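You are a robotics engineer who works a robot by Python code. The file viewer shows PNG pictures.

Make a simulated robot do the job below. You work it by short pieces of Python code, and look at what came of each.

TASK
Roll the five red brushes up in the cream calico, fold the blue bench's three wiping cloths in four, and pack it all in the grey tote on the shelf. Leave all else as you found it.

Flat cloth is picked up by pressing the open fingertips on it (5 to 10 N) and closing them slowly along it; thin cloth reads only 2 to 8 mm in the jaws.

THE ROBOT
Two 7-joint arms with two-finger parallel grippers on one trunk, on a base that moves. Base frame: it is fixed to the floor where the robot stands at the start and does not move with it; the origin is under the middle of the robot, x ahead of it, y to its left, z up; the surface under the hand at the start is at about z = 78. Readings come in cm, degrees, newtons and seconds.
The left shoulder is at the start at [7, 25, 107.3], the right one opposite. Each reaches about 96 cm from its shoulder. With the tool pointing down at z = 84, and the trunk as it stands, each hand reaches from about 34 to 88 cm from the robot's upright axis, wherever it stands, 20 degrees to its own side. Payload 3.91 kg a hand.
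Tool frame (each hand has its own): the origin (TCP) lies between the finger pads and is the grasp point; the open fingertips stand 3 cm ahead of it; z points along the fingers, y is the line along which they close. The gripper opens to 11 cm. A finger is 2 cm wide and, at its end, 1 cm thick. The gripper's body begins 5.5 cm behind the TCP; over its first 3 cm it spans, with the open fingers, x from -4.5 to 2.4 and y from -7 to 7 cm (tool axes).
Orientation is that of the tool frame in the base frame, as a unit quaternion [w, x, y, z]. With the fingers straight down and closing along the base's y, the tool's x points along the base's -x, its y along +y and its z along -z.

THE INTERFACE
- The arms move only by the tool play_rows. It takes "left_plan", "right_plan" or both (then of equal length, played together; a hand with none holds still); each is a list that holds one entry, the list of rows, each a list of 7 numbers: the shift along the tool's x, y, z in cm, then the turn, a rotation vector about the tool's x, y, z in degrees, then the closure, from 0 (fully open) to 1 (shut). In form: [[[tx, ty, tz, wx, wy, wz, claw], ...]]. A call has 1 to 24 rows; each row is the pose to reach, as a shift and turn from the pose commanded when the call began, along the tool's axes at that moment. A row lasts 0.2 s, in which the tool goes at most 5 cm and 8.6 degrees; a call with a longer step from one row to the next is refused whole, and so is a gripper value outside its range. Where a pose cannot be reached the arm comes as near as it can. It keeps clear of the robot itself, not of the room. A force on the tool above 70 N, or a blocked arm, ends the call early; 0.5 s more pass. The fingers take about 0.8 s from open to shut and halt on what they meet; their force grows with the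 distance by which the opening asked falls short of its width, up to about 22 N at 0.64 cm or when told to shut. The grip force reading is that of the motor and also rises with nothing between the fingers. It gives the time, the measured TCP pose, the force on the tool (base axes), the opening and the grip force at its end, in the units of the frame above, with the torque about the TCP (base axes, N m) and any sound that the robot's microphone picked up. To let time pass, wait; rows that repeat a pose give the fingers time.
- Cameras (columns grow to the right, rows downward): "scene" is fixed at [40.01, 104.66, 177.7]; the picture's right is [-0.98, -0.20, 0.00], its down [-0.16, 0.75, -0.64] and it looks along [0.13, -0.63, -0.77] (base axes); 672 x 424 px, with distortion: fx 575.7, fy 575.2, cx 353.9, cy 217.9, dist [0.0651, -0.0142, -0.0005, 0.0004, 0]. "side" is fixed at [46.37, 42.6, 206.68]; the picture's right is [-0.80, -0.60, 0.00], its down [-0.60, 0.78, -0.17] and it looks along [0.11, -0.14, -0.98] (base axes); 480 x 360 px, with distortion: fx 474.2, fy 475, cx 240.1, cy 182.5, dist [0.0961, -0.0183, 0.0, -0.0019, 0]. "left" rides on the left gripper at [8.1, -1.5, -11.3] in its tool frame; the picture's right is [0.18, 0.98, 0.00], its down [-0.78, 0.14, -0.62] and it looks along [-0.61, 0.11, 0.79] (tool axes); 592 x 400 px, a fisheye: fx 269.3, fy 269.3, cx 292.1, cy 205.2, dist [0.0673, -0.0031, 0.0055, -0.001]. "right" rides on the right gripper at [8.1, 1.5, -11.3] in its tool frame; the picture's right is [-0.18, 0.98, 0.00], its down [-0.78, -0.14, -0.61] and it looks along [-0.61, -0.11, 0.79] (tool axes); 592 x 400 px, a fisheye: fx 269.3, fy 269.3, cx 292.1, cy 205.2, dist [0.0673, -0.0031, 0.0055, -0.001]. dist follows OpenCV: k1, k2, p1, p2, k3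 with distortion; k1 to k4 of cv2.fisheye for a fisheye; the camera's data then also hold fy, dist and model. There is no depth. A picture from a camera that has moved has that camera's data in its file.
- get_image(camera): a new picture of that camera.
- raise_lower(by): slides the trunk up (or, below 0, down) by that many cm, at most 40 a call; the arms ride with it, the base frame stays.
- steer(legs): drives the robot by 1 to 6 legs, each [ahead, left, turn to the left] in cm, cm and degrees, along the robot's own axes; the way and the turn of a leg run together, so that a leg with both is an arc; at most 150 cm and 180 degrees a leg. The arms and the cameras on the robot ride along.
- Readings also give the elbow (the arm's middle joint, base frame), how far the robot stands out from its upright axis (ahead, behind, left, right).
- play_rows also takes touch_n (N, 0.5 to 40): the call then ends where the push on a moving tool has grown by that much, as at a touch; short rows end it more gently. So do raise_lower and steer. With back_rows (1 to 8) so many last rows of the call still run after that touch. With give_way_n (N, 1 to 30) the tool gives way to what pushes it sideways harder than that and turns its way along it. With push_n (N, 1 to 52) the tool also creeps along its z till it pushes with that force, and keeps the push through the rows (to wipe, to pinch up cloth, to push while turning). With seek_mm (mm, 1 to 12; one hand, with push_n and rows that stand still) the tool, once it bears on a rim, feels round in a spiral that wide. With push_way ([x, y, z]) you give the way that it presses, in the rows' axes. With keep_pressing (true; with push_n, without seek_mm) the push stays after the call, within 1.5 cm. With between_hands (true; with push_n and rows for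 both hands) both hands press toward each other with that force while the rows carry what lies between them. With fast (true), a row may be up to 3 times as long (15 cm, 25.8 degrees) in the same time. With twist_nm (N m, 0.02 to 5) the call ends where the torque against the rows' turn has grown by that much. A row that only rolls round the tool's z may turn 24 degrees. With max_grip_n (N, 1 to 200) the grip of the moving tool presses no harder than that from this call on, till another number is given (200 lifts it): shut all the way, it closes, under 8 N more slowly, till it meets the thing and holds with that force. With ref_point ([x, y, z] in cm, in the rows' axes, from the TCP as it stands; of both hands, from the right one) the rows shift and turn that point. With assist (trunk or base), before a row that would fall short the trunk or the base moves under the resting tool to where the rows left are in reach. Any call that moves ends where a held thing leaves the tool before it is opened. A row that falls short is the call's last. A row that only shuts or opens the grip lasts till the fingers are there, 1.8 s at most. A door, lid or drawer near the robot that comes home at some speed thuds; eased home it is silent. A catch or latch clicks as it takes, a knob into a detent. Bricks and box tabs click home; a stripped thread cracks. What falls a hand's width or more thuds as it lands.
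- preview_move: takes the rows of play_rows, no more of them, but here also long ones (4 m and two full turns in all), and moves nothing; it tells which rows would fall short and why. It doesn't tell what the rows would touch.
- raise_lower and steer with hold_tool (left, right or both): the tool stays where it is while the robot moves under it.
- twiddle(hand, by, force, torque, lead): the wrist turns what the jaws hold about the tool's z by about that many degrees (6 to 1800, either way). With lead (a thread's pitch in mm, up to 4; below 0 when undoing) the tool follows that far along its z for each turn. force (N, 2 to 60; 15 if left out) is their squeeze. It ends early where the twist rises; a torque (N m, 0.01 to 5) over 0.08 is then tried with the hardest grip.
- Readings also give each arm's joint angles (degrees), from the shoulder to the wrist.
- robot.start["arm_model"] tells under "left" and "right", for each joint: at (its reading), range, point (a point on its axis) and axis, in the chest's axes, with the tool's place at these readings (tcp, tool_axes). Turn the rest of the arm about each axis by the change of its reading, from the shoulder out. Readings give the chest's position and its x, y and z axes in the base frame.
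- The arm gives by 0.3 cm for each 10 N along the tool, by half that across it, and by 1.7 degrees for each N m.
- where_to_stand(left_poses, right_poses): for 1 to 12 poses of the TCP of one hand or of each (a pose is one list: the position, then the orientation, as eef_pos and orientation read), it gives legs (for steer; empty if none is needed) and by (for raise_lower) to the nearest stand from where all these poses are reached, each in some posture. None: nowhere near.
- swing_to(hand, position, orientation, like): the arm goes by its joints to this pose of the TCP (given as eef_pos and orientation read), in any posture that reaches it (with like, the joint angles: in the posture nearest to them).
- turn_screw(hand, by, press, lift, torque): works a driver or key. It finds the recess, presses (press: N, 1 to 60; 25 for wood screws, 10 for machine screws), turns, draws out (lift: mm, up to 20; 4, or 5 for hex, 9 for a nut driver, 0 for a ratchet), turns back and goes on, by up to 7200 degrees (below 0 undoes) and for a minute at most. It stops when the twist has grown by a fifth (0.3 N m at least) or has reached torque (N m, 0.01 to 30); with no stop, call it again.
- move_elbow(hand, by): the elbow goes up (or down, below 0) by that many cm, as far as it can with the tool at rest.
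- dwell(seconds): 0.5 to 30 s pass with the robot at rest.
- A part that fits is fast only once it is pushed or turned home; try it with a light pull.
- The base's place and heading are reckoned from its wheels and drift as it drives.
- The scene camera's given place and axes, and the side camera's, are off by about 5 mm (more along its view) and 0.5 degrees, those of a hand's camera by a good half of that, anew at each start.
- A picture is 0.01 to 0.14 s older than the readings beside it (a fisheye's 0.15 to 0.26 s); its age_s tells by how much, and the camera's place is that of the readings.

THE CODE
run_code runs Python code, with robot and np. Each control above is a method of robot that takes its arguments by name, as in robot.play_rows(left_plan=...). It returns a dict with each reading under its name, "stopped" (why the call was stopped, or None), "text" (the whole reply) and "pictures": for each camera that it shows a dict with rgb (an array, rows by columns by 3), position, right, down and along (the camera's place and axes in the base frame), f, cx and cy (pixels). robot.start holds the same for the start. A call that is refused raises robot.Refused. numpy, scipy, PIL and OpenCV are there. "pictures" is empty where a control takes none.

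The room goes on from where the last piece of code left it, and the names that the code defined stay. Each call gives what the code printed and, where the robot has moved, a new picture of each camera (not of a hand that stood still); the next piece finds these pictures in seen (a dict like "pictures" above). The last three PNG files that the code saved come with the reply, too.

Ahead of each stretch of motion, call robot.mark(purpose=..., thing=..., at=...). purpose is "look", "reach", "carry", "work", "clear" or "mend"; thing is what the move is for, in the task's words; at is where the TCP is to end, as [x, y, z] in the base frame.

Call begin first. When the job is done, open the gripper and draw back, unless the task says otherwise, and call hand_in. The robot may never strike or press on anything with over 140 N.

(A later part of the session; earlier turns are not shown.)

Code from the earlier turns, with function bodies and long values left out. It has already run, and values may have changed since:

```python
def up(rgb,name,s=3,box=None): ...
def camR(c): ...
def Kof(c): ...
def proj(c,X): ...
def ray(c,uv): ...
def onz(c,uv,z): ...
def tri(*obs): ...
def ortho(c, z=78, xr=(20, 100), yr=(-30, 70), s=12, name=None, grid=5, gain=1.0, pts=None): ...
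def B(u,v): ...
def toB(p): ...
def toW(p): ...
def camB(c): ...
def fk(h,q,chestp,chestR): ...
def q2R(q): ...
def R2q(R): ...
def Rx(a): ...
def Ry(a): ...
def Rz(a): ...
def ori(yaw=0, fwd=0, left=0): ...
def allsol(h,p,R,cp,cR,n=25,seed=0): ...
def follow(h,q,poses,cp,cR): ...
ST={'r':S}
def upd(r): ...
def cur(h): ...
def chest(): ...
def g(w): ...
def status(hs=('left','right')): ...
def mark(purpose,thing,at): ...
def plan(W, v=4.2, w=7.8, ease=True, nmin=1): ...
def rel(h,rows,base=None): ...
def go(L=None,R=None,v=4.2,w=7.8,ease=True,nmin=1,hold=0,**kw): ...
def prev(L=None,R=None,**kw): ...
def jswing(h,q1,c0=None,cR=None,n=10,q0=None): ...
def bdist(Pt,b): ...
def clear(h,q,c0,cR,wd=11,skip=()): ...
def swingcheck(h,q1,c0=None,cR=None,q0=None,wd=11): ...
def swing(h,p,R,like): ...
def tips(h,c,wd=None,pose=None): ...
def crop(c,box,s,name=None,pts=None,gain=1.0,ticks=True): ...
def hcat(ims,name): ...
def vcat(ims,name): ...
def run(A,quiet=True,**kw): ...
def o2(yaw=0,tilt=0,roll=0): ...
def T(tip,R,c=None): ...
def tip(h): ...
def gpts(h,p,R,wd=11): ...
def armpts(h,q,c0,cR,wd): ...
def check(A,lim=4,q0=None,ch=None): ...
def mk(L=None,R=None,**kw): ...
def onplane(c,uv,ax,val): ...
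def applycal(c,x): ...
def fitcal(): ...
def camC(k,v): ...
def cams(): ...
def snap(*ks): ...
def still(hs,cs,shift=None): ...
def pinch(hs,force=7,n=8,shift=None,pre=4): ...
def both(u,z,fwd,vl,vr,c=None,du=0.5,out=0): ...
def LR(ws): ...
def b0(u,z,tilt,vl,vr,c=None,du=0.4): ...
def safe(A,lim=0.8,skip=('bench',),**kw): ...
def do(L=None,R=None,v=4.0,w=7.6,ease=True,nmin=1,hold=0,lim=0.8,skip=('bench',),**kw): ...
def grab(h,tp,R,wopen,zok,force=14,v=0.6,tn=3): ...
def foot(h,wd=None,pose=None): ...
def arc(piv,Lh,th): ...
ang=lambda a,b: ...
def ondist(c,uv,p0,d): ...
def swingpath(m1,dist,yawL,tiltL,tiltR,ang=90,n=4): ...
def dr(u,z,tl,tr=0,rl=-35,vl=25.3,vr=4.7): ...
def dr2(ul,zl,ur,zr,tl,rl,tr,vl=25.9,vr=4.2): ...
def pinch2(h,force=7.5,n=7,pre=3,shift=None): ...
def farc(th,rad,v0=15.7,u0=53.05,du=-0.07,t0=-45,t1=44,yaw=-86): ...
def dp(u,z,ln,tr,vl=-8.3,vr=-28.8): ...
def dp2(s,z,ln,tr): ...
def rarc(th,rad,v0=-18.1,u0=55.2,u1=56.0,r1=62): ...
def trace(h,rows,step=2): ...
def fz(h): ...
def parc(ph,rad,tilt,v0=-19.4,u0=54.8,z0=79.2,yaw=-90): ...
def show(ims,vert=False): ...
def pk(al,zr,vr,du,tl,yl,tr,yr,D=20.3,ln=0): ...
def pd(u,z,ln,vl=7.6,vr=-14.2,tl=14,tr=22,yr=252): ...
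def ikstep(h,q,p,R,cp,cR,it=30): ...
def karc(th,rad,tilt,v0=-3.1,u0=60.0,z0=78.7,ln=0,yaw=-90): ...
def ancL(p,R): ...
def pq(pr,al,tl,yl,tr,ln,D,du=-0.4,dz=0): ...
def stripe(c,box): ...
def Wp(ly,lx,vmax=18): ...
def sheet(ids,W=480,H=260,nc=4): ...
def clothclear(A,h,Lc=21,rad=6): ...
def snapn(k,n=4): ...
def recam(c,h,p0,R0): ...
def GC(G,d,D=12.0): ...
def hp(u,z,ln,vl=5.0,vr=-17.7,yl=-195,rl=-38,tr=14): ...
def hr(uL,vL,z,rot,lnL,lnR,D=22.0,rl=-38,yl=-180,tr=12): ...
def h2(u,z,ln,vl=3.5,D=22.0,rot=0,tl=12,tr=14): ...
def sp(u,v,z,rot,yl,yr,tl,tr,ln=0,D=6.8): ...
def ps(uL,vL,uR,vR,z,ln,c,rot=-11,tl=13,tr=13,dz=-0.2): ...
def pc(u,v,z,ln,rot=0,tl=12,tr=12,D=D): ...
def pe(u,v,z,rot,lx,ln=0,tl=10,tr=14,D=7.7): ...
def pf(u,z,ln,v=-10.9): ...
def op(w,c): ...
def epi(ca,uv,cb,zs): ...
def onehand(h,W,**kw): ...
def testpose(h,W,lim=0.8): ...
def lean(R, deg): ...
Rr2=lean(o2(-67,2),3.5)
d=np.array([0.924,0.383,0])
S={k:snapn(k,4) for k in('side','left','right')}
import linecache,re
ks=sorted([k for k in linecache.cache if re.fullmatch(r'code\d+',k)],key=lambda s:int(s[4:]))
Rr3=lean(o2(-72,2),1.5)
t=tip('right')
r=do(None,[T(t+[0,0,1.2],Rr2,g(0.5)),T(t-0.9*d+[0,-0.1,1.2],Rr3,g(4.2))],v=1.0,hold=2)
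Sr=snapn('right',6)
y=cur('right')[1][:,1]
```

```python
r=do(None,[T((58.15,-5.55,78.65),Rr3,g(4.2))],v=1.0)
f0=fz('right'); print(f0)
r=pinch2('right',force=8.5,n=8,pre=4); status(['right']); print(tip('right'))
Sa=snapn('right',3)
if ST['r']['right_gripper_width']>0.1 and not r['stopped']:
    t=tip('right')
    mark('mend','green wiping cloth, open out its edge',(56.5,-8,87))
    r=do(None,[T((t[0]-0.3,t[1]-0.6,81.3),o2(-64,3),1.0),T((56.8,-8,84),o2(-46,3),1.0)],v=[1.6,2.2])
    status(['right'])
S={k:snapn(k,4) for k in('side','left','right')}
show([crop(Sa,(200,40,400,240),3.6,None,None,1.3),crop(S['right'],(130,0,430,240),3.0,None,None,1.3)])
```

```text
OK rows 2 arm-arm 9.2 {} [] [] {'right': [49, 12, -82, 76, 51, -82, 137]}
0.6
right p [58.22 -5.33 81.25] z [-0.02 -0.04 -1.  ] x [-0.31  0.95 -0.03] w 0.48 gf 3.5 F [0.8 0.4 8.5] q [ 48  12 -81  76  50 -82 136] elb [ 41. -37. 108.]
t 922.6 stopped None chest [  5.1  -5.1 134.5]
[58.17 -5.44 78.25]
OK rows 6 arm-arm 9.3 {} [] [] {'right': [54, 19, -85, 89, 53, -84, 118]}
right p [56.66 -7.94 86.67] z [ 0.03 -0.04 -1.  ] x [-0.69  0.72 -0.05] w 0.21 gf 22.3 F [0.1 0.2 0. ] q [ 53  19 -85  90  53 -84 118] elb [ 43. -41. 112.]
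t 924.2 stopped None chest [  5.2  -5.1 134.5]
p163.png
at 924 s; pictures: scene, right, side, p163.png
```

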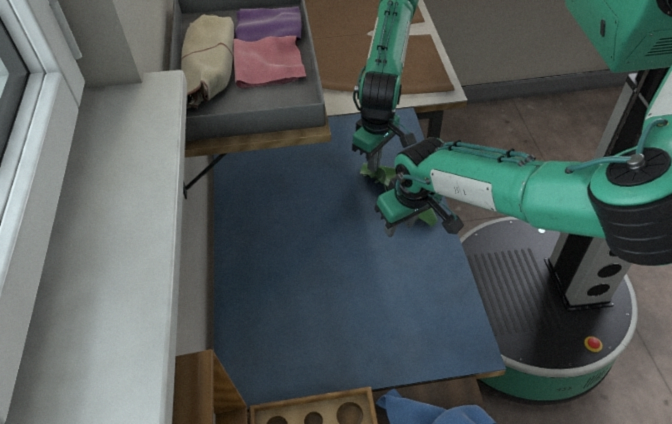

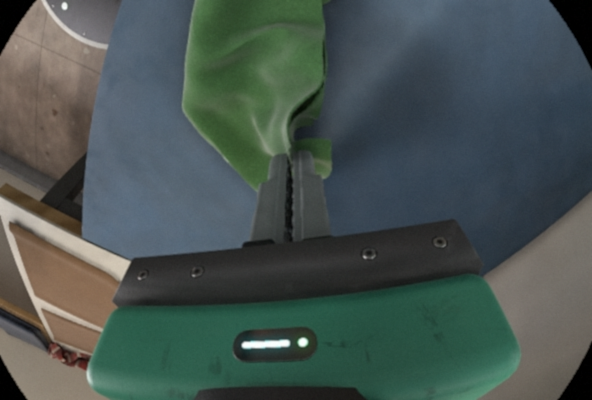

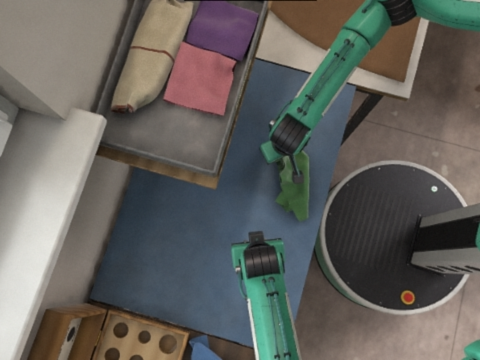

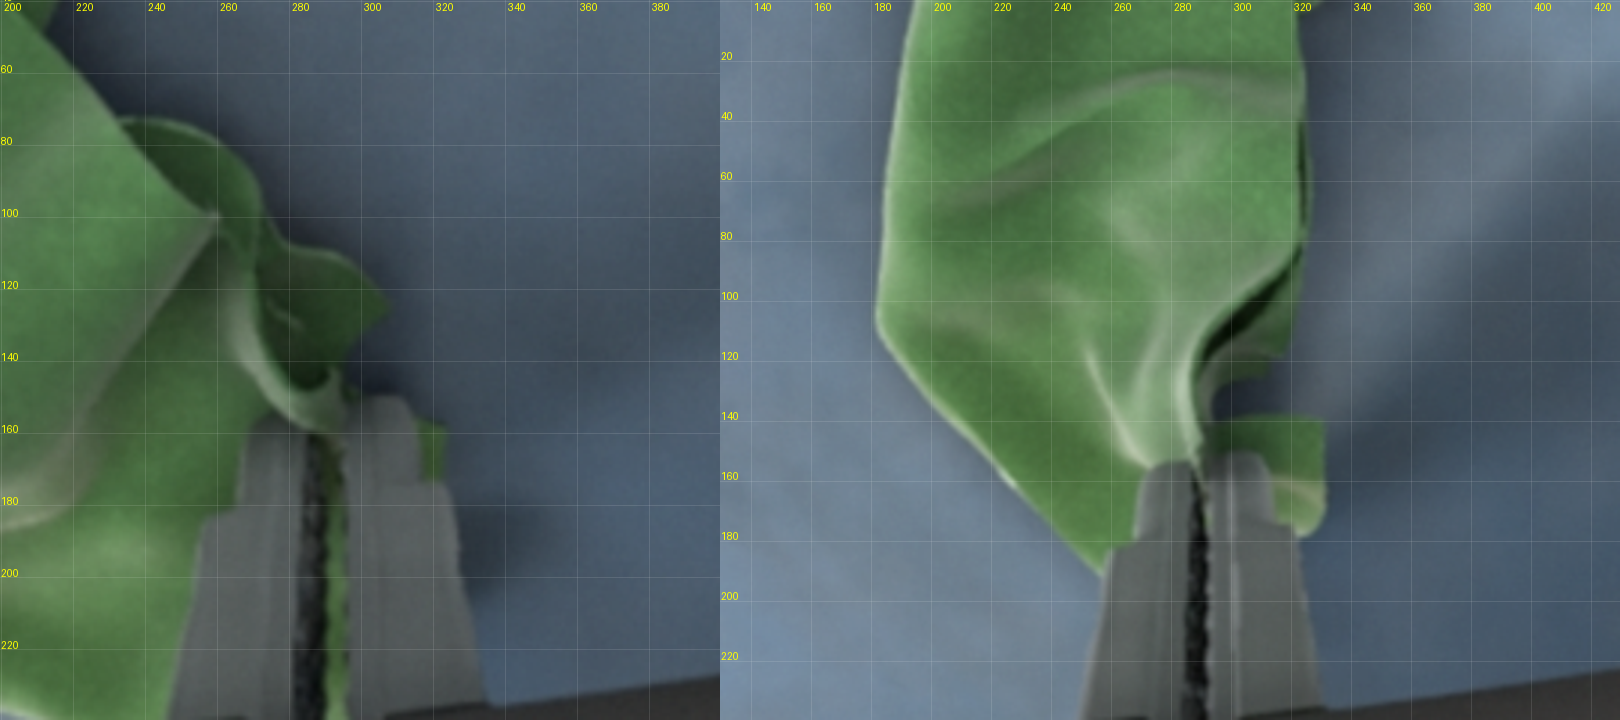

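```python
mark('mend','green wiping cloth, open out its edge',(55,-19,88))
Rs=[T((55.5,-10.5,86),o2(-10,2),1.0),T((54.5,-14,87),o2(30,3),1.0),T((55,-17.5,86),o2(65,6),1.0),T((55.5,-19.5,85),o2(88,10),1.0)]
Ls=[T((56,16,91.5),o2(-68,14),g(3.6)),T((56.5,13,90),o2(-66,12),g(3.8)),T((57,9,88),o2(-64,10),g(4.0)),T((57.5,5,86.5),o2(-63,8),g(4.0))]
r=do(Ls,Rs,v=3,w=8); status(['left','right'])
S={k:snapn(k,4) for k in('side','scene','left','right')}
show([crop(S['left'],(110,20,410,240),3.2,None,None,1.3),ortho(S['left'],78.4,(42,68),(-18,10),28,None,2,1.3)])
```

```text
OK rows 18 arm-arm 13.3 {} [] [] {'left': [81, 29, -120, 100, 72, -51, 15], 'right': [68, 39, -105, 101, 70, -57, -21]}
left p [57.29  5.34 89.52] z [ 0.06 -0.13 -0.99] x [-0.45  0.88 -0.14] w 3.84 gf 0.0 F [-0.1 -0.3 -0.1] q [  82   30 -120  100   72  -50   16] elb [ 47.  38. 128.]
right p [ 55.53 -20.03  87.99] z [ 0.01  0.17 -0.98] x [-0.04 -0.98 -0.17] w 0.21 gf 22.0 F [-0.1 -0.1  0.5] q [  68   39 -104  102   69  -58  -20] elb [ 41. -54. 122.]
t 929.1 stopped None chest [  5.2  -5.3 134.5]
p164.png
at 929 s; pictures: scene, right, left, side, p164.png
```

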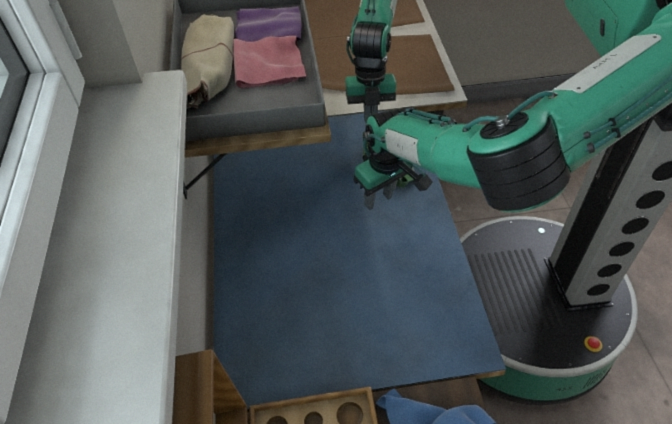

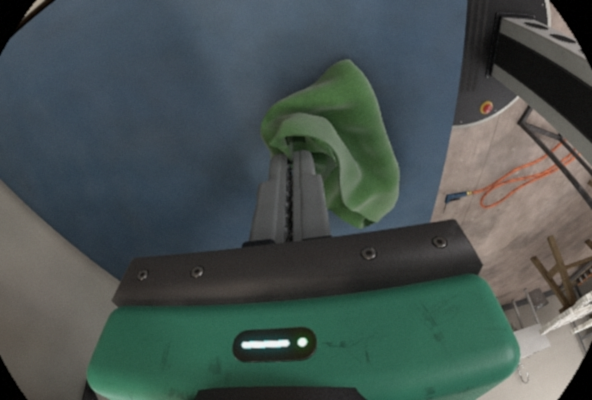

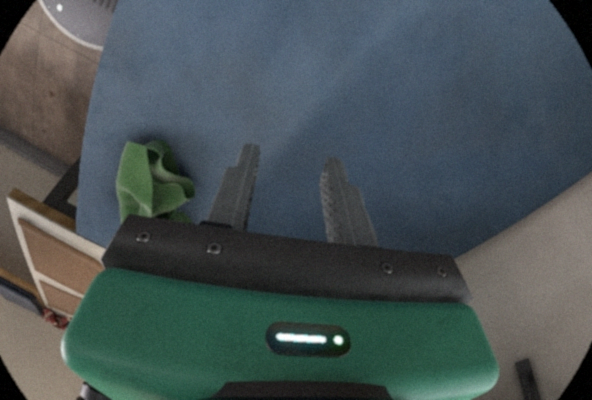

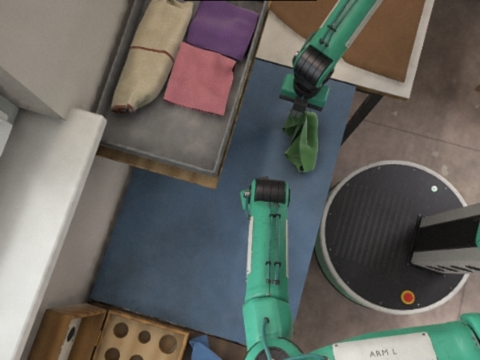

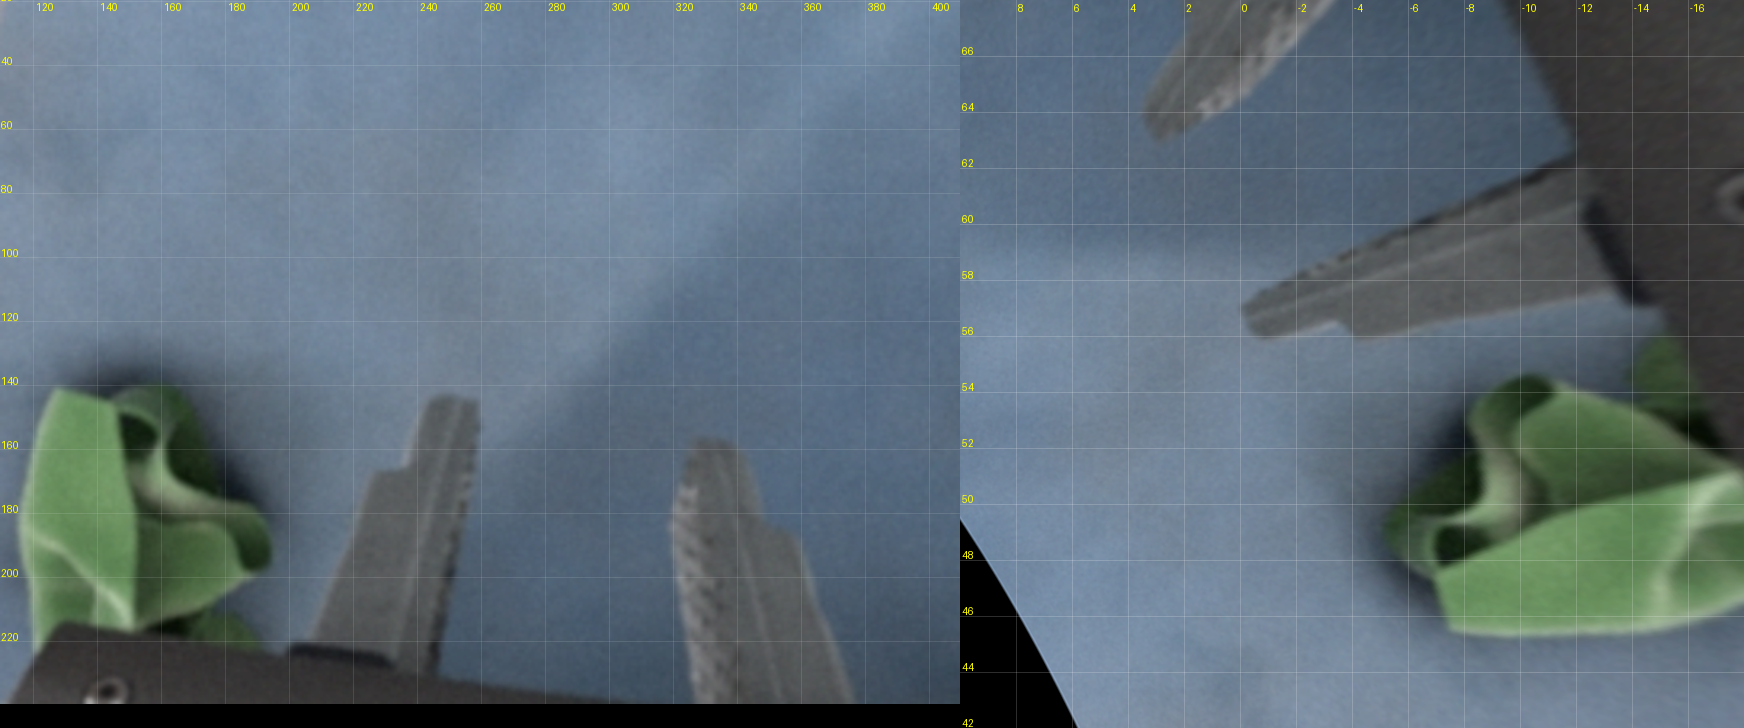

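```python
S={k:snapn(k,12) for k in('side','left','right')}
show([crop(S['right'],(245,45,415,240),4.4,None,None,1.4),crop(S['side'],(272,95,332,180),10,None,None,1.8),crop(S['left'],(105,125,205,230),6,None,None,1.5)])
```

```text
p165.png
at 929 s; pictures: p165.png
```

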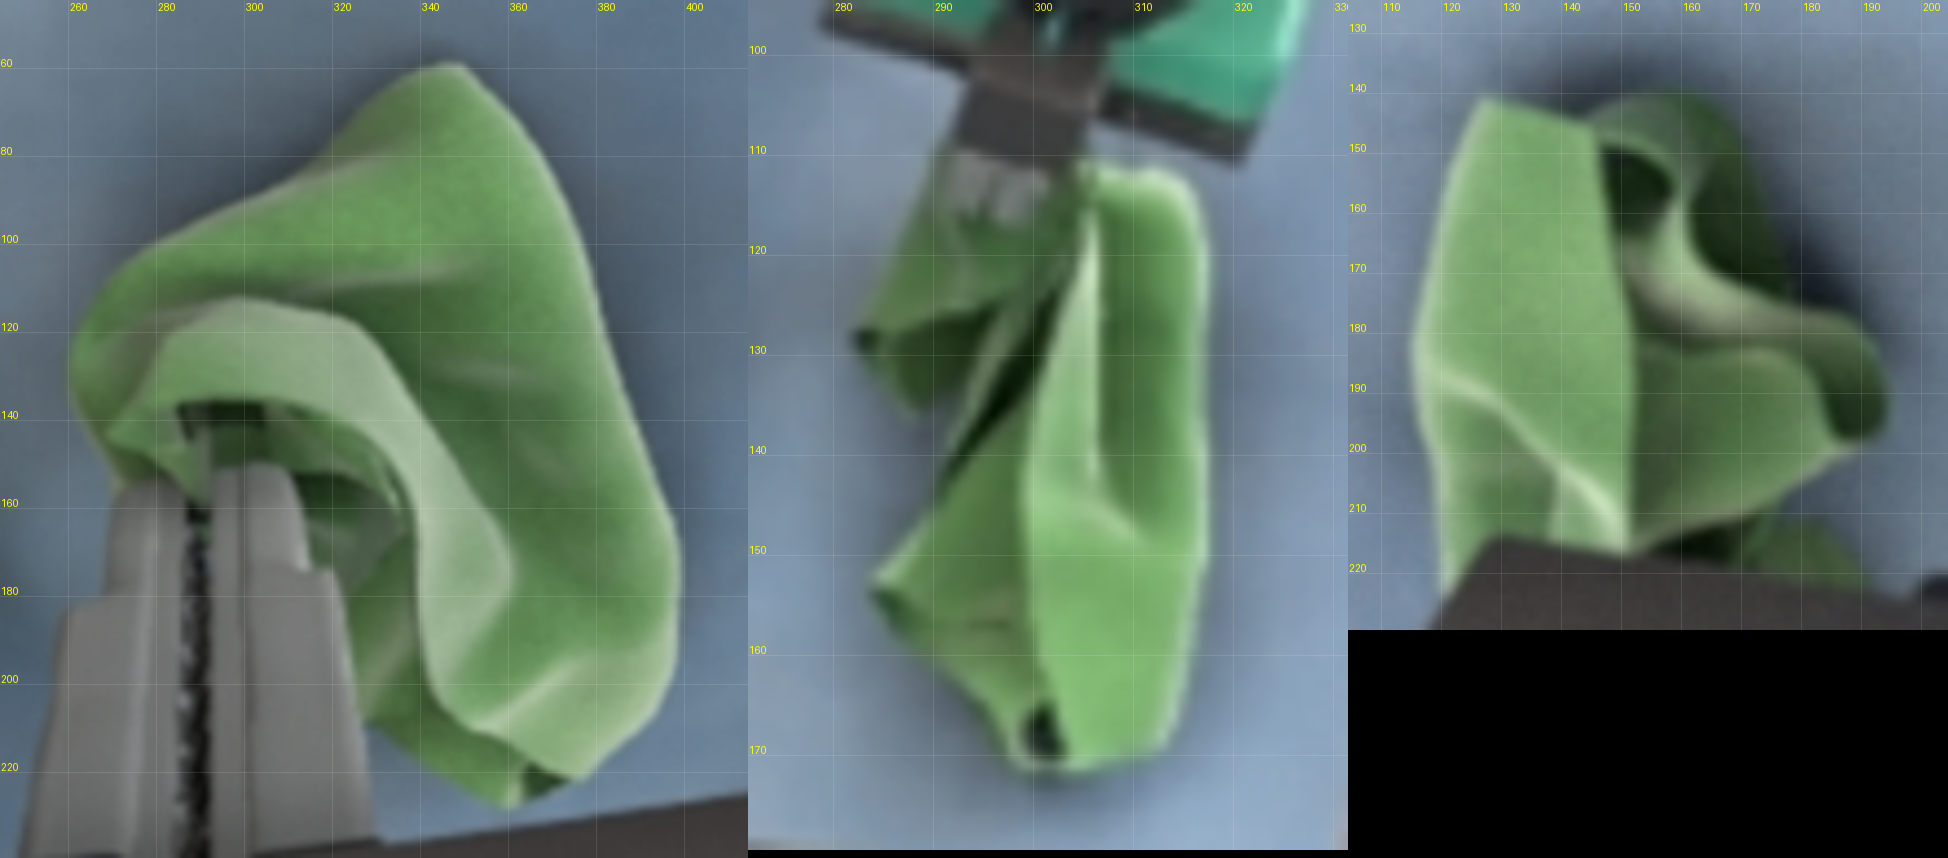

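```python
mark('mend','green wiping cloth, hang it from its corner',(53,-15,118))
Rs=[T((54,-17,96),o2(75,8),1.0),T((53,-15,107),o2(65,6),1.0),T((53,-15,115),o2(60,5),1.0)]
Ls=[T((56,10,89),o2(-66,12),g(4.0)),T((54,17,93),o2(-72,20),g(4.0)),T((52,21,95),o2(-76,28),g(4.0))]
r=do(Ls,Rs,v=4,w=8); robot.dwell(seconds=0.8); status(['left','right'])
S={k:snapn(k,6) for k in('side','scene','left','right')}
show([crop(S['scene'],(330,40,470,220),5,None,None,1.6),crop(S['right'],(200,20,400,240),4,None,None,1.3)])
```

```text
OK rows 9 arm-arm 19.0 {} [] [] {'left': [89, 67, -123, 116, 91, -35, -34], 'right': [91, 37, -88, 119, 91, -88, 22]}
left p [51.71 22.4  97.7 ] z [ 0.11 -0.45 -0.88] x [-0.21  0.86 -0.47] w 3.84 gf 0.0 F [ 0.1 -0.4 -0.3] q [  89   67 -123  117   90  -36  -33] elb [ 29.  56. 133.]
right p [ 52.72 -15.09 117.89] z [ 0.04  0.07 -1.  ] x [-0.49 -0.87 -0.08] w 0.19 gf 22.4 F [-0.1 -0.3  0.2] q [ 92  37 -88 120  91 -87  22] elb [ 45. -53. 136.]
t 932.1 stopped None chest [  5.2  -5.1 134.6]
p166.png
at 938 s; pictures: scene, right, left, side, p166.png
```

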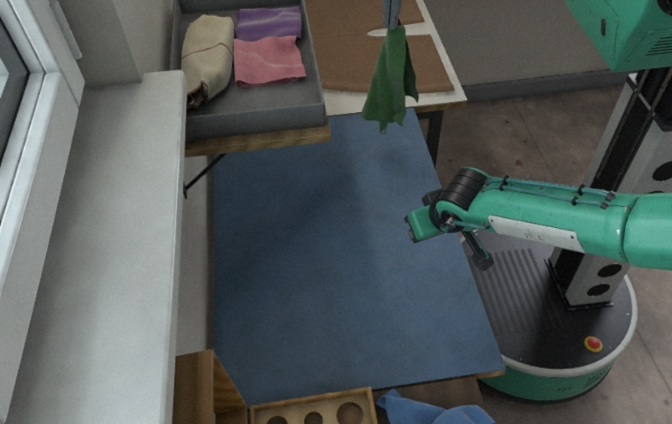

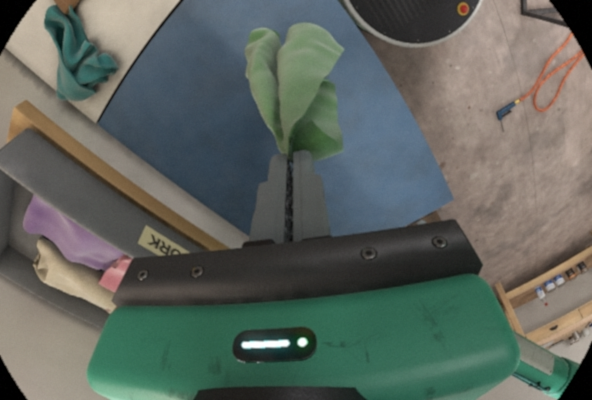

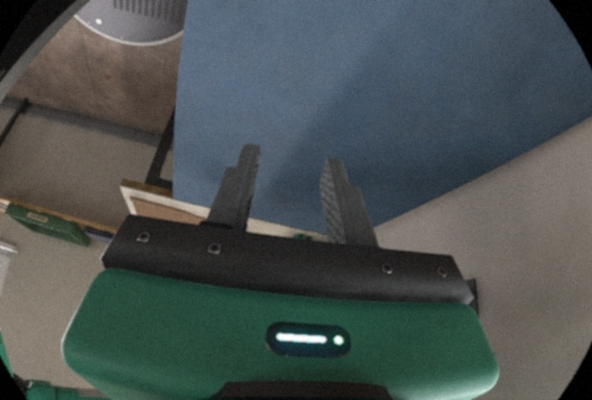

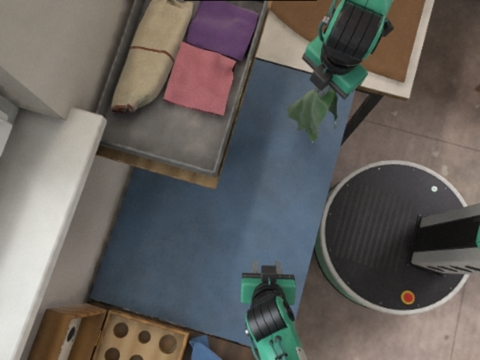

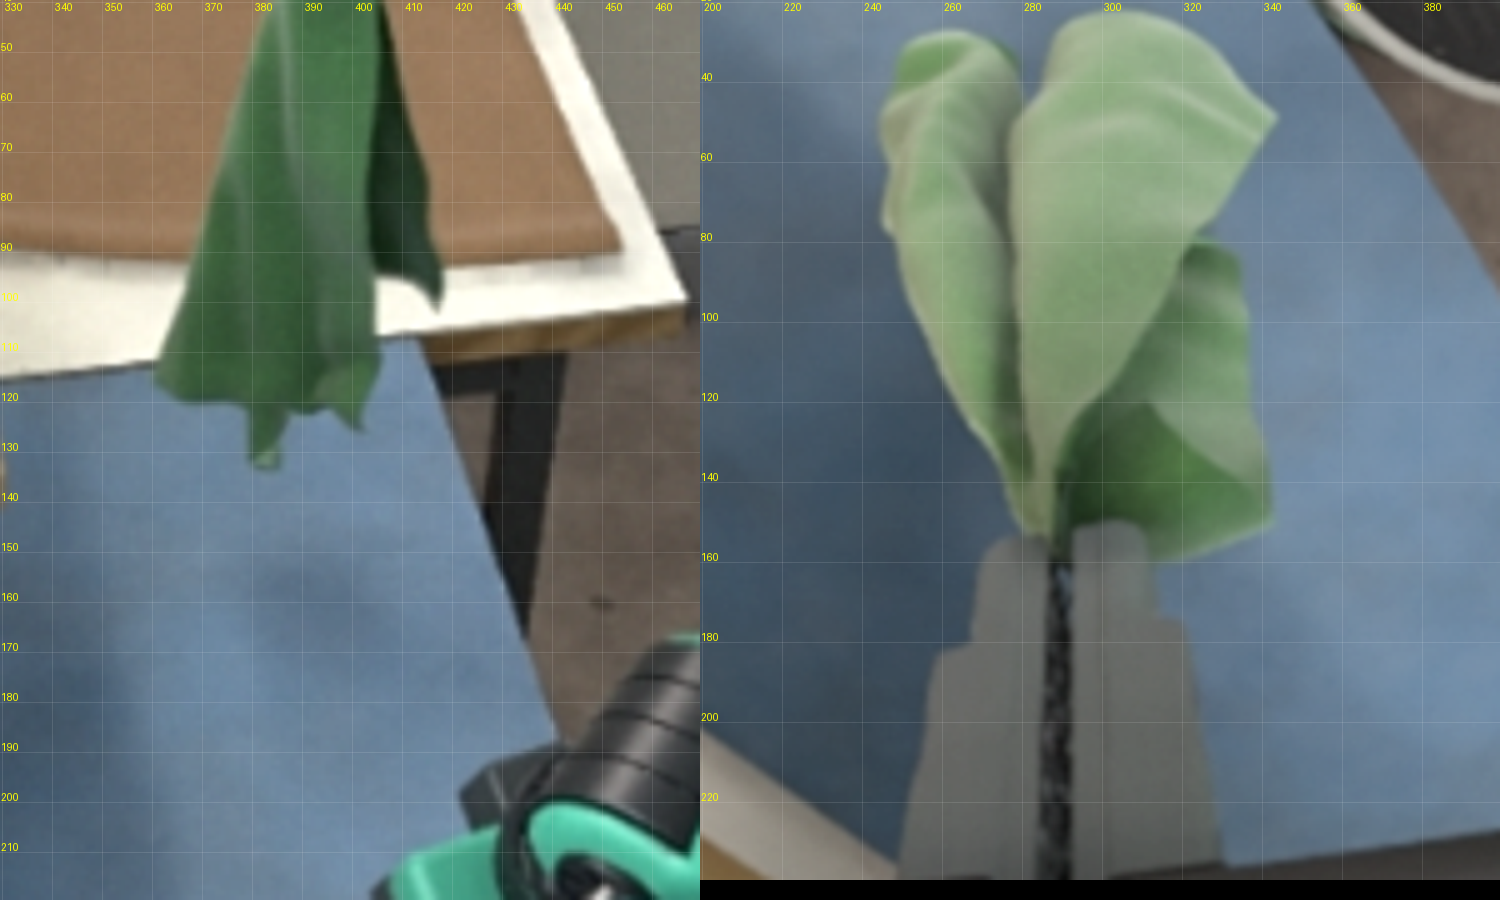

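```python
S={k:snapn(k,14) for k in('side','scene','right')}
sc,sd,rt=S['scene'],S['side'],S['right']; tp=tip('right'); print(tp)
for a,b in [((416,101.5),(343.5,49)),((400.5,125.5),(342.5,150))]:
    P,e=tri((sc,a),(rt,b)); print(P,e,'dist',np.linalg.norm(P-tp).round(1),'side',proj(sd,P).round())
for uv in [(381,133),(359,116),(404,112)]:
    print(uv)
    for z in(96,92,88,84): 
        P=onz(sc,uv,z); print('  ',P.round(1),proj(rt,P).round(),proj(sd,P).round(),np.linalg.norm(P-tp).round(1))
show([crop(sc,(350,10,430,140),7,None,None,1.8),crop(sd,(280,70,350,150),11,None,None,1.7)])
```

```text
[ 52.84 -14.88 114.9 ]
[ 46.06 -13.95  96.64] [0.27, 0.27] dist 19.5 side [334. 129.]
[52.45 -4.08 99.08] [0.62, 0.62] dist 19.2 side [298. 158.]
(381, 133)
   [55.5 -5.7 96. ] [318. 141.] [286. 151.] 21.2
   [ 54.7 -10.1  92. ] [302. 103.] [293. 139.] 23.5
   [ 53.8 -14.6  88. ] [286.  68.] [299. 128.] 26.9
   [ 52.9 -19.   84. ] [271.  38.] [304. 118.] 31.2
(359, 116)
   [ 59.3 -11.8  96. ] [267. 127.] [278. 123.] 20.2
   [ 58.6 -16.5  92. ] [249.  88.] [285. 111.] 23.7
   [ 57.9 -21.3  88. ] [233.  54.] [291. 100.] 28.1
   [ 57.3 -26.1  84. ] [219.  24.] [296.  90.] 33.2
(404, 112)
   [ 49.4 -11.6  96. ] [329.  81.] [317. 135.] 19.5
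   [ 48.3 -16.4  92. ] [310.  39.] [324. 123.] 23.4
   [ 47.1 -21.1  88. ] [292.   3.] [330. 112.] 28.2
   [ 45.9 -25.9  84. ] [277. -27.] [336. 102.] 33.5
p167.png
at 938 s; pictures: p167.png
```

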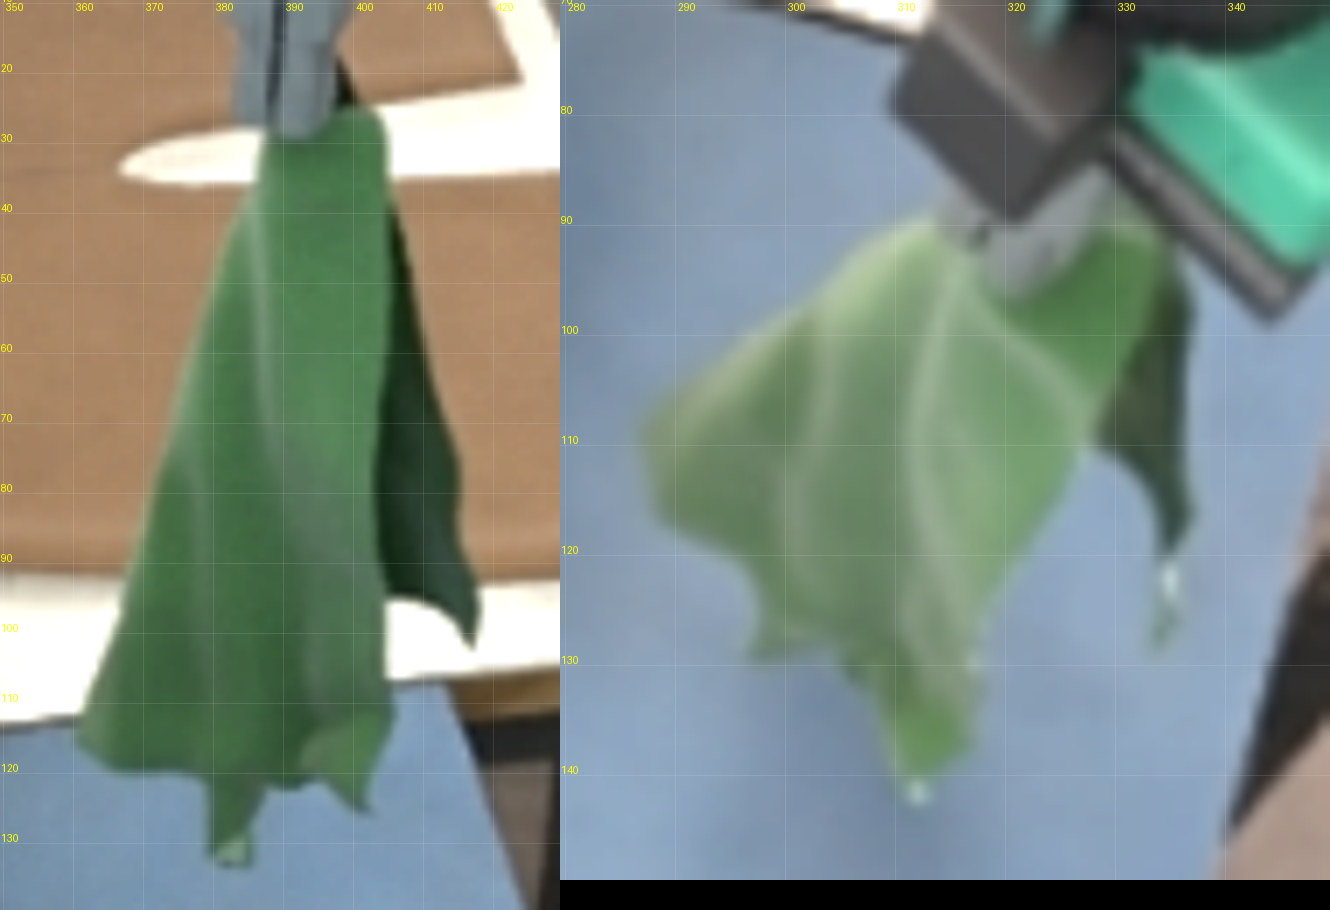

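```python
print(tri((sc,(400.5,125.5)),(sd,(312,142))),tri((sc,(416,101.5)),(sd,(333.5,129))),tri((sc,(416,101.5)),(sd,(333.5,129)),(rt,(343.5,49))))
for yaw,tl in[(-90,75),(-90,85),(-75,80),(-105,80)]:
    print(yaw,tl,testpose('left',[T((48,8,97),o2((yaw-76)/2,55),g(3.6)),T((45.3,-6,97.5),o2(yaw,tl),g(3.4)),T((45.3,-17,97.3),o2(yaw,tl),g(3.4))]))
print([j['range'] for j in robot.start['arm_model']['left']['joints']] if 'joints' in robot.start['arm_model']['left'] else robot.start['arm_model']['left'].keys())
```

```text
(array([ 50.11, -10.5 ,  93.23]), [0.16, 0.16]) (array([ 46.23, -14.08,  96.54]), [0.07, 0.07]) (array([ 46.1 , -13.98,  96.65]), [0.23, 0.09, 0.32])
-90 75 (15.6, 0.01, [52, 32, -97, 108, 132, -7, -83])
-90 85 (15.6, 0.01, [36, 32, -80, 103, 142, -19, -103])
-75 80 (16.4, 0.02, [48, 33, -100, 112, 120, 14, -73])
-105 80 (12.3, 0.01, [49, 30, -89, 98, 144, -32, -100])
dict_keys(['at', 'range', 'point', 'axis', 'slides', 'tcp', 'tool_axes'])
at 938 s; pictures: none, as the robot has not moved
```

```python
mark('mend','green wiping cloth, take its neighbouring corner',(45.5,-14,97.8))
RL=o2(-92,84)
r=do([T((48,9,96.5),o2(-86,56),g(3.6)),T((45.6,-3,97.8),o2(-91,80),g(3.4)),T((45.5,-8,97.9),RL,g(3.4))],None,v=[4,3.6,2.5],w=7.5); status(['left','right'])
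S={k:snapn(k,8) for k in('side','scene','left','right')}
print(proj(S['left'],np.array([45.5,-13.7,96.4])))
show([crop(S['left'],(180,20,400,250),3.8,None,None,1.5),crop(S['right'],(260,0,460,200),4.3,None,None,1.2)])
```

```text
OK rows 11 arm-arm 17.6 {} [] [] {'left': [36, 43, -78, 107, 148, -27, -108]}
left p [45.56 -4.99 98.17] z [-0.04 -0.99 -0.1 ] x [ 0.    0.1  -0.99] w 3.55 gf 0.1 F [0.2 0.2 0.2] q [  31   43  -72  108  139  -30 -100] elb [ 28.  45. 108.]
right p [ 52.72 -15.18 117.92] z [ 0.04  0.07 -1.  ] x [-0.49 -0.87 -0.08] w 0.19 gf 21.4 F [-0.2  0.1  0.5] q [ 92  37 -88 120  91 -88  22] elb [ 45. -53. 136.]
t 940.8 stopped None chest [  5.1  -5.2 134.5]
[298.64 121.4 ]
p168.png
at 941 s; pictures: scene, left, side, p168.png
```

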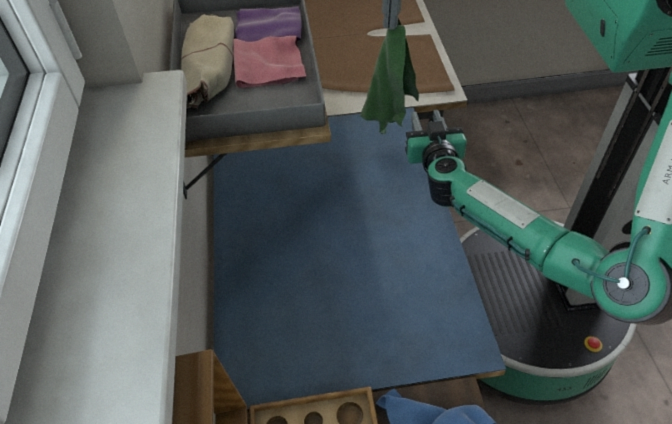

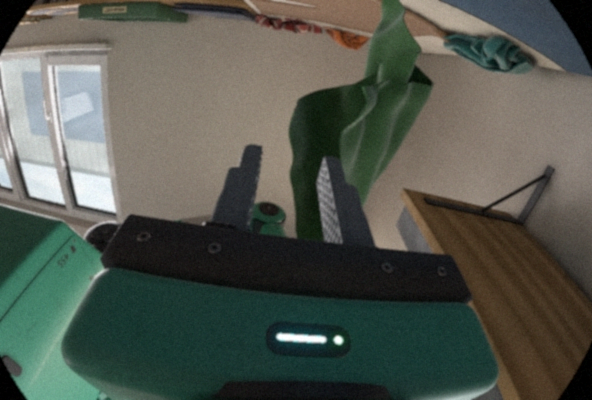

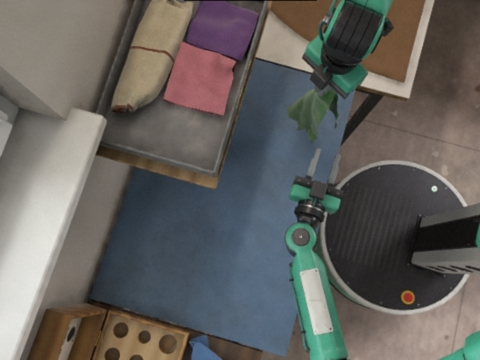

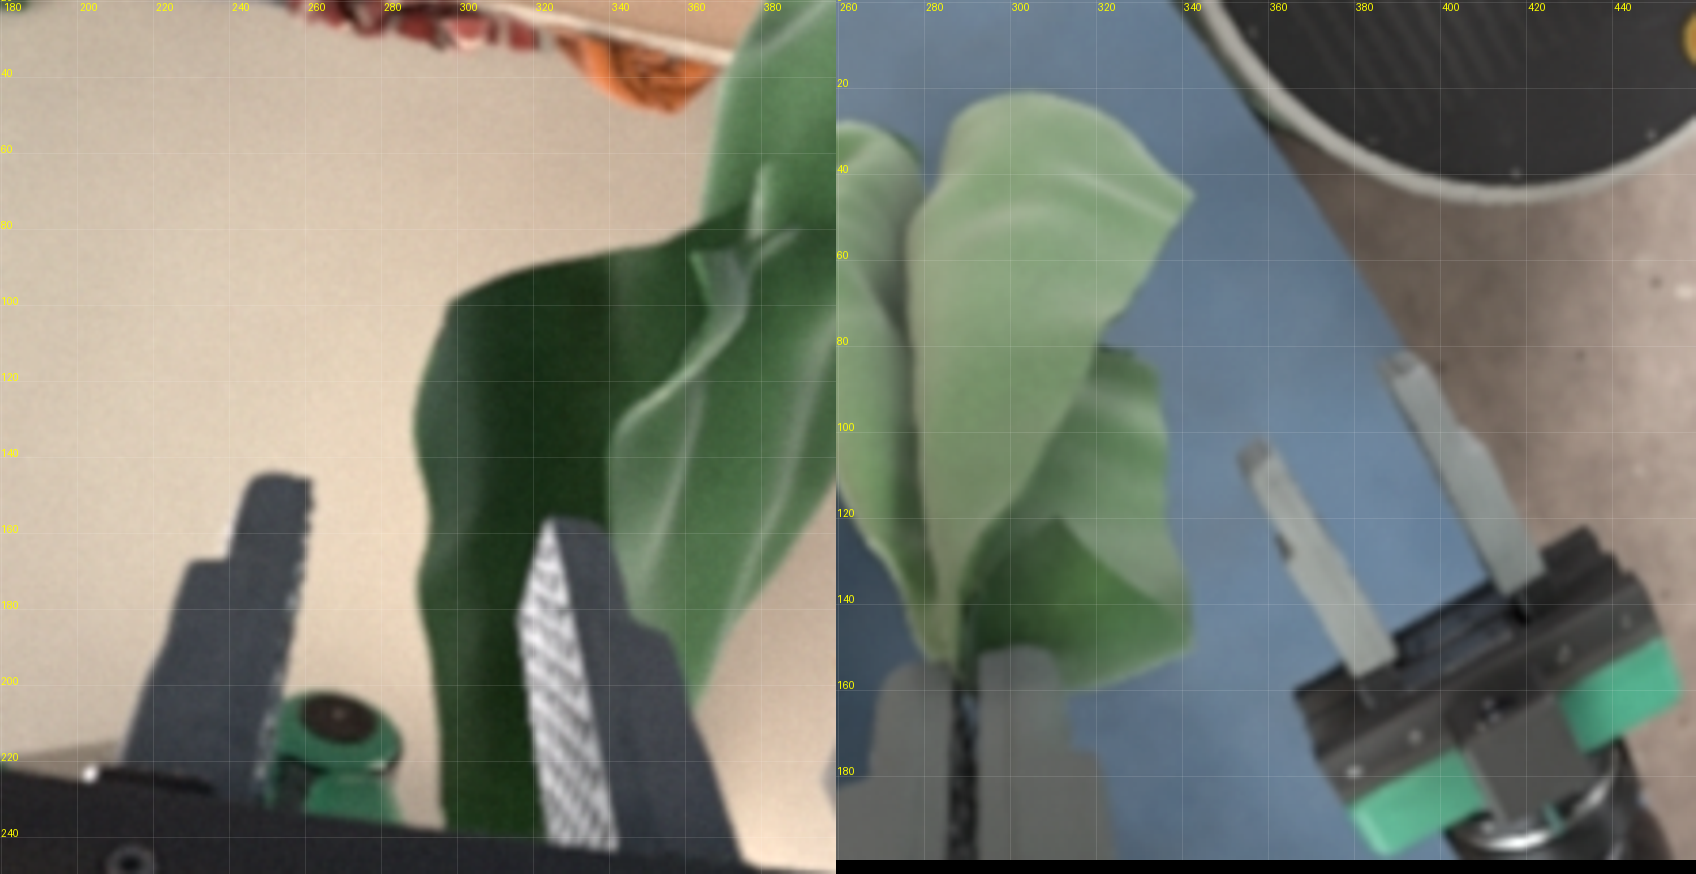

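```python
sc,sd,rt,lf=S['scene'],S['side'],S['right'],S['left']
def shifted(c,d):
    c=dict(c); c['position']=c['position']+np.array(d); return c
off=np.array([-0.7,0.3,-0.2])
rtL=shifted(rt,off); scL=shifted(sc,off); sdL=shifted(sd,off)
print('tip left',tip('left'),'in right cam',proj(rtL,tip('left')+1.78*cur('left')[1][:,1]),proj(rtL,tip('left')-1.78*cur('left')[1][:,1]))
print(tri((lf,(298,99)),(rtL,(343,45))),tri((lf,(298,99)),(scL,(416,101.5))),tri((lf,(298,99)),(sdL,(333.5,129))))
print(tri((lf,(289,130)),(rtL,(343,45))))
show([crop(sc,(380,60,460,160),8,None,[proj(scL,tip('left'))],1.8),crop(sd,(295,95,355,175),10,None,[proj(sdL,tip('left'))],1.7)])
```

```text
tip left [45.45 -7.98 97.86] in right cam [357.66 100.22] [383.14  84.2 ]
(array([ 44.96, -13.64,  94.67]), [0.17, 0.17]) (array([ 45.16, -15.47,  94.97]), [0.02, 0.02]) (array([ 45.21, -14.31,  94.77]), [0.07, 0.07])
(array([ 44.9 , -14.32,  97.4 ]), [0.01, 0.01])
p169.png
at 941 s; pictures: p169.png
```

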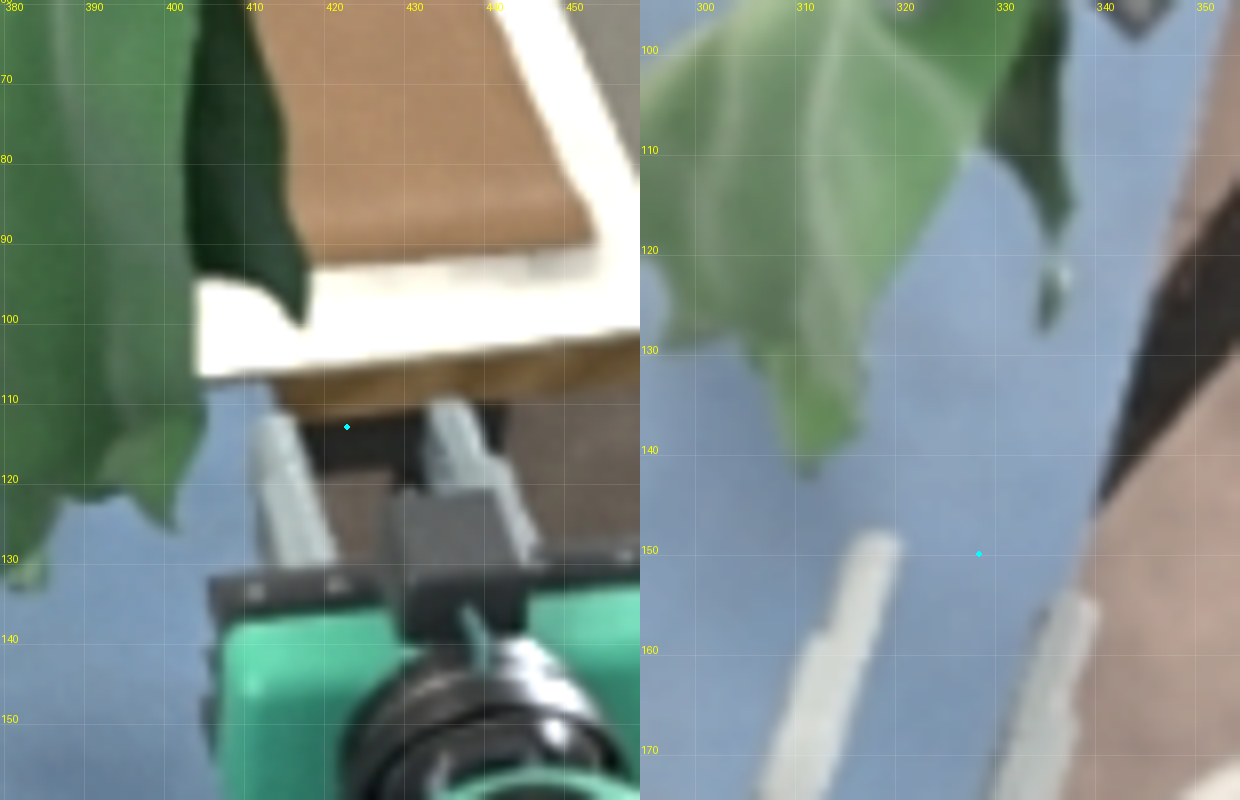

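```python
RL=o2(-88,84)
r=do([T((45.4,-12.5,96.5),o2(-90,84),g(3.1)),T((45.6,-17.8,95.9),RL,g(3.1))],None,v=[2.5,2.0]); status(['left'])
S={k:snapn(k,6) for k in('side','scene','left','right')}
show([crop(S['left'],(200,60,400,250),4,None,None,1.6),crop(S['right'],(260,0,420,130),5.5,None,None,1.2)])
```

```text
OK rows 6 arm-arm 16.2 {} [] [] {'left': [33, 30, -78, 102, 134, -18, -98]}
left p [ 45.52 -14.89  96.13] z [ 0.03 -0.99 -0.11] x [-0.01  0.11 -0.99] w 3.25 gf 0.1 F [ 0.1 -0.3  0. ] q [ 33  30 -78 103 133 -17 -97] elb [ 31.  38. 105.]
t 942.5 stopped None chest [  5.1  -5.3 134.5]
p170.png
at 945 s; pictures: scene, left, side, p170.png
```

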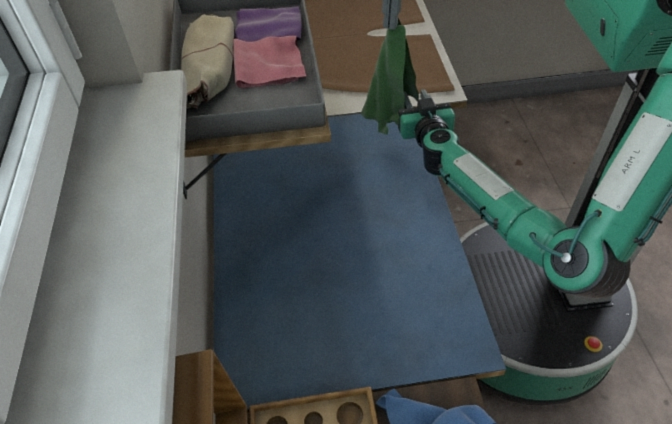

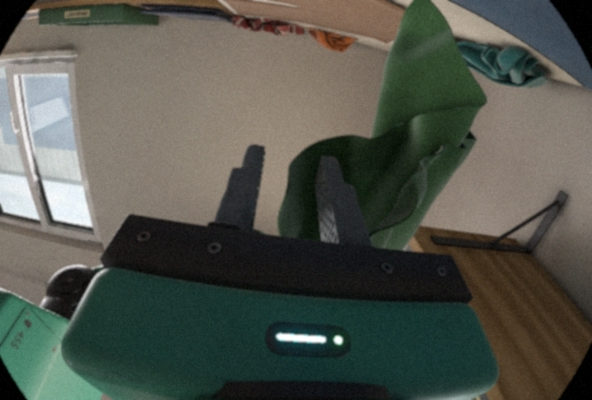

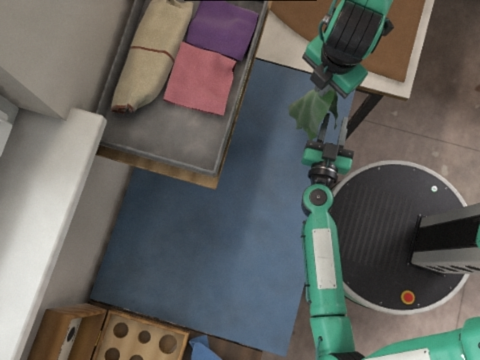

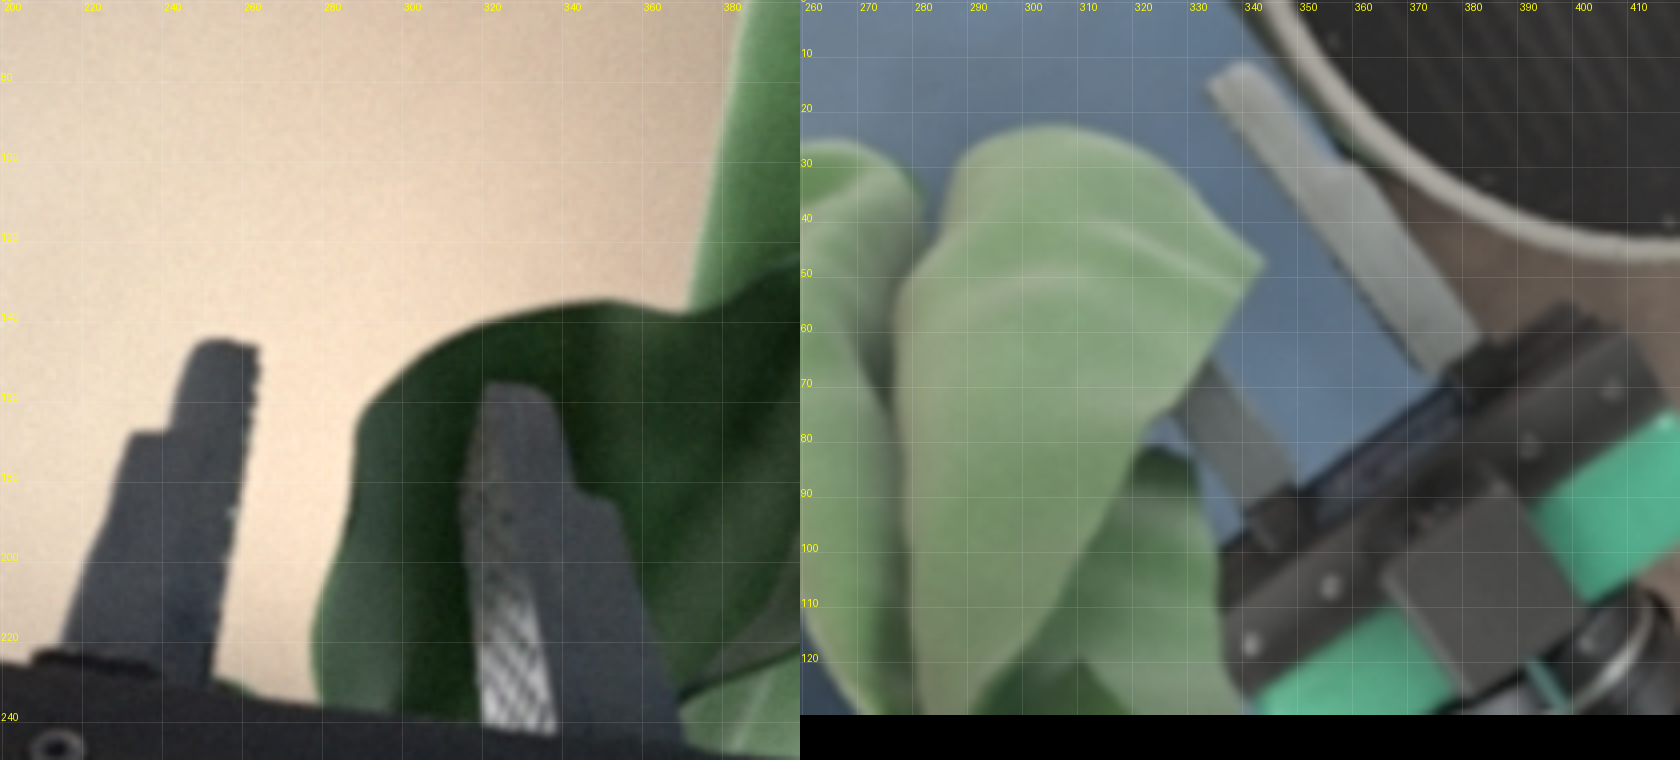

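```python
rtL=shifted(S['right'],off); sdL=shifted(S['side'],off)
P,e=tri((S['left'],(290,163)),(rtL,(344,47))); p,R=cur('left'); print(P,e,'tool',(R.T@(P-p)).round(2))
P2,e2=tri((S['left'],(290,163)),(sdL,(333.5,127.5))); print(P2,e2,'tool',(R.T@(P2-p)).round(2))
print(proj(S['left'],p+R@np.array([[1,0,0],[1,0,3],[0,0,0],[-1,0,0]]).T.T[0]) if False else [proj(S['left'],p+R@np.array(x)).round() for x in([1,0,0],[1,0,3],[0,0,0],[-1,0,0])])
```

```text
[ 44.79 -13.13  93.6 ] [0.01, 0.01] tool [ 2.71 -0.67 -1.5 ]
[ 45.16 -14.85  94.3 ] [0.16, 0.16] tool [ 1.83 -0.36  0.15]
[array([297., 180.]), array([296., 153.]), array([294., 196.]), array([290., 211.])]
at 945 s; pictures: none, as the robot has not moved
```

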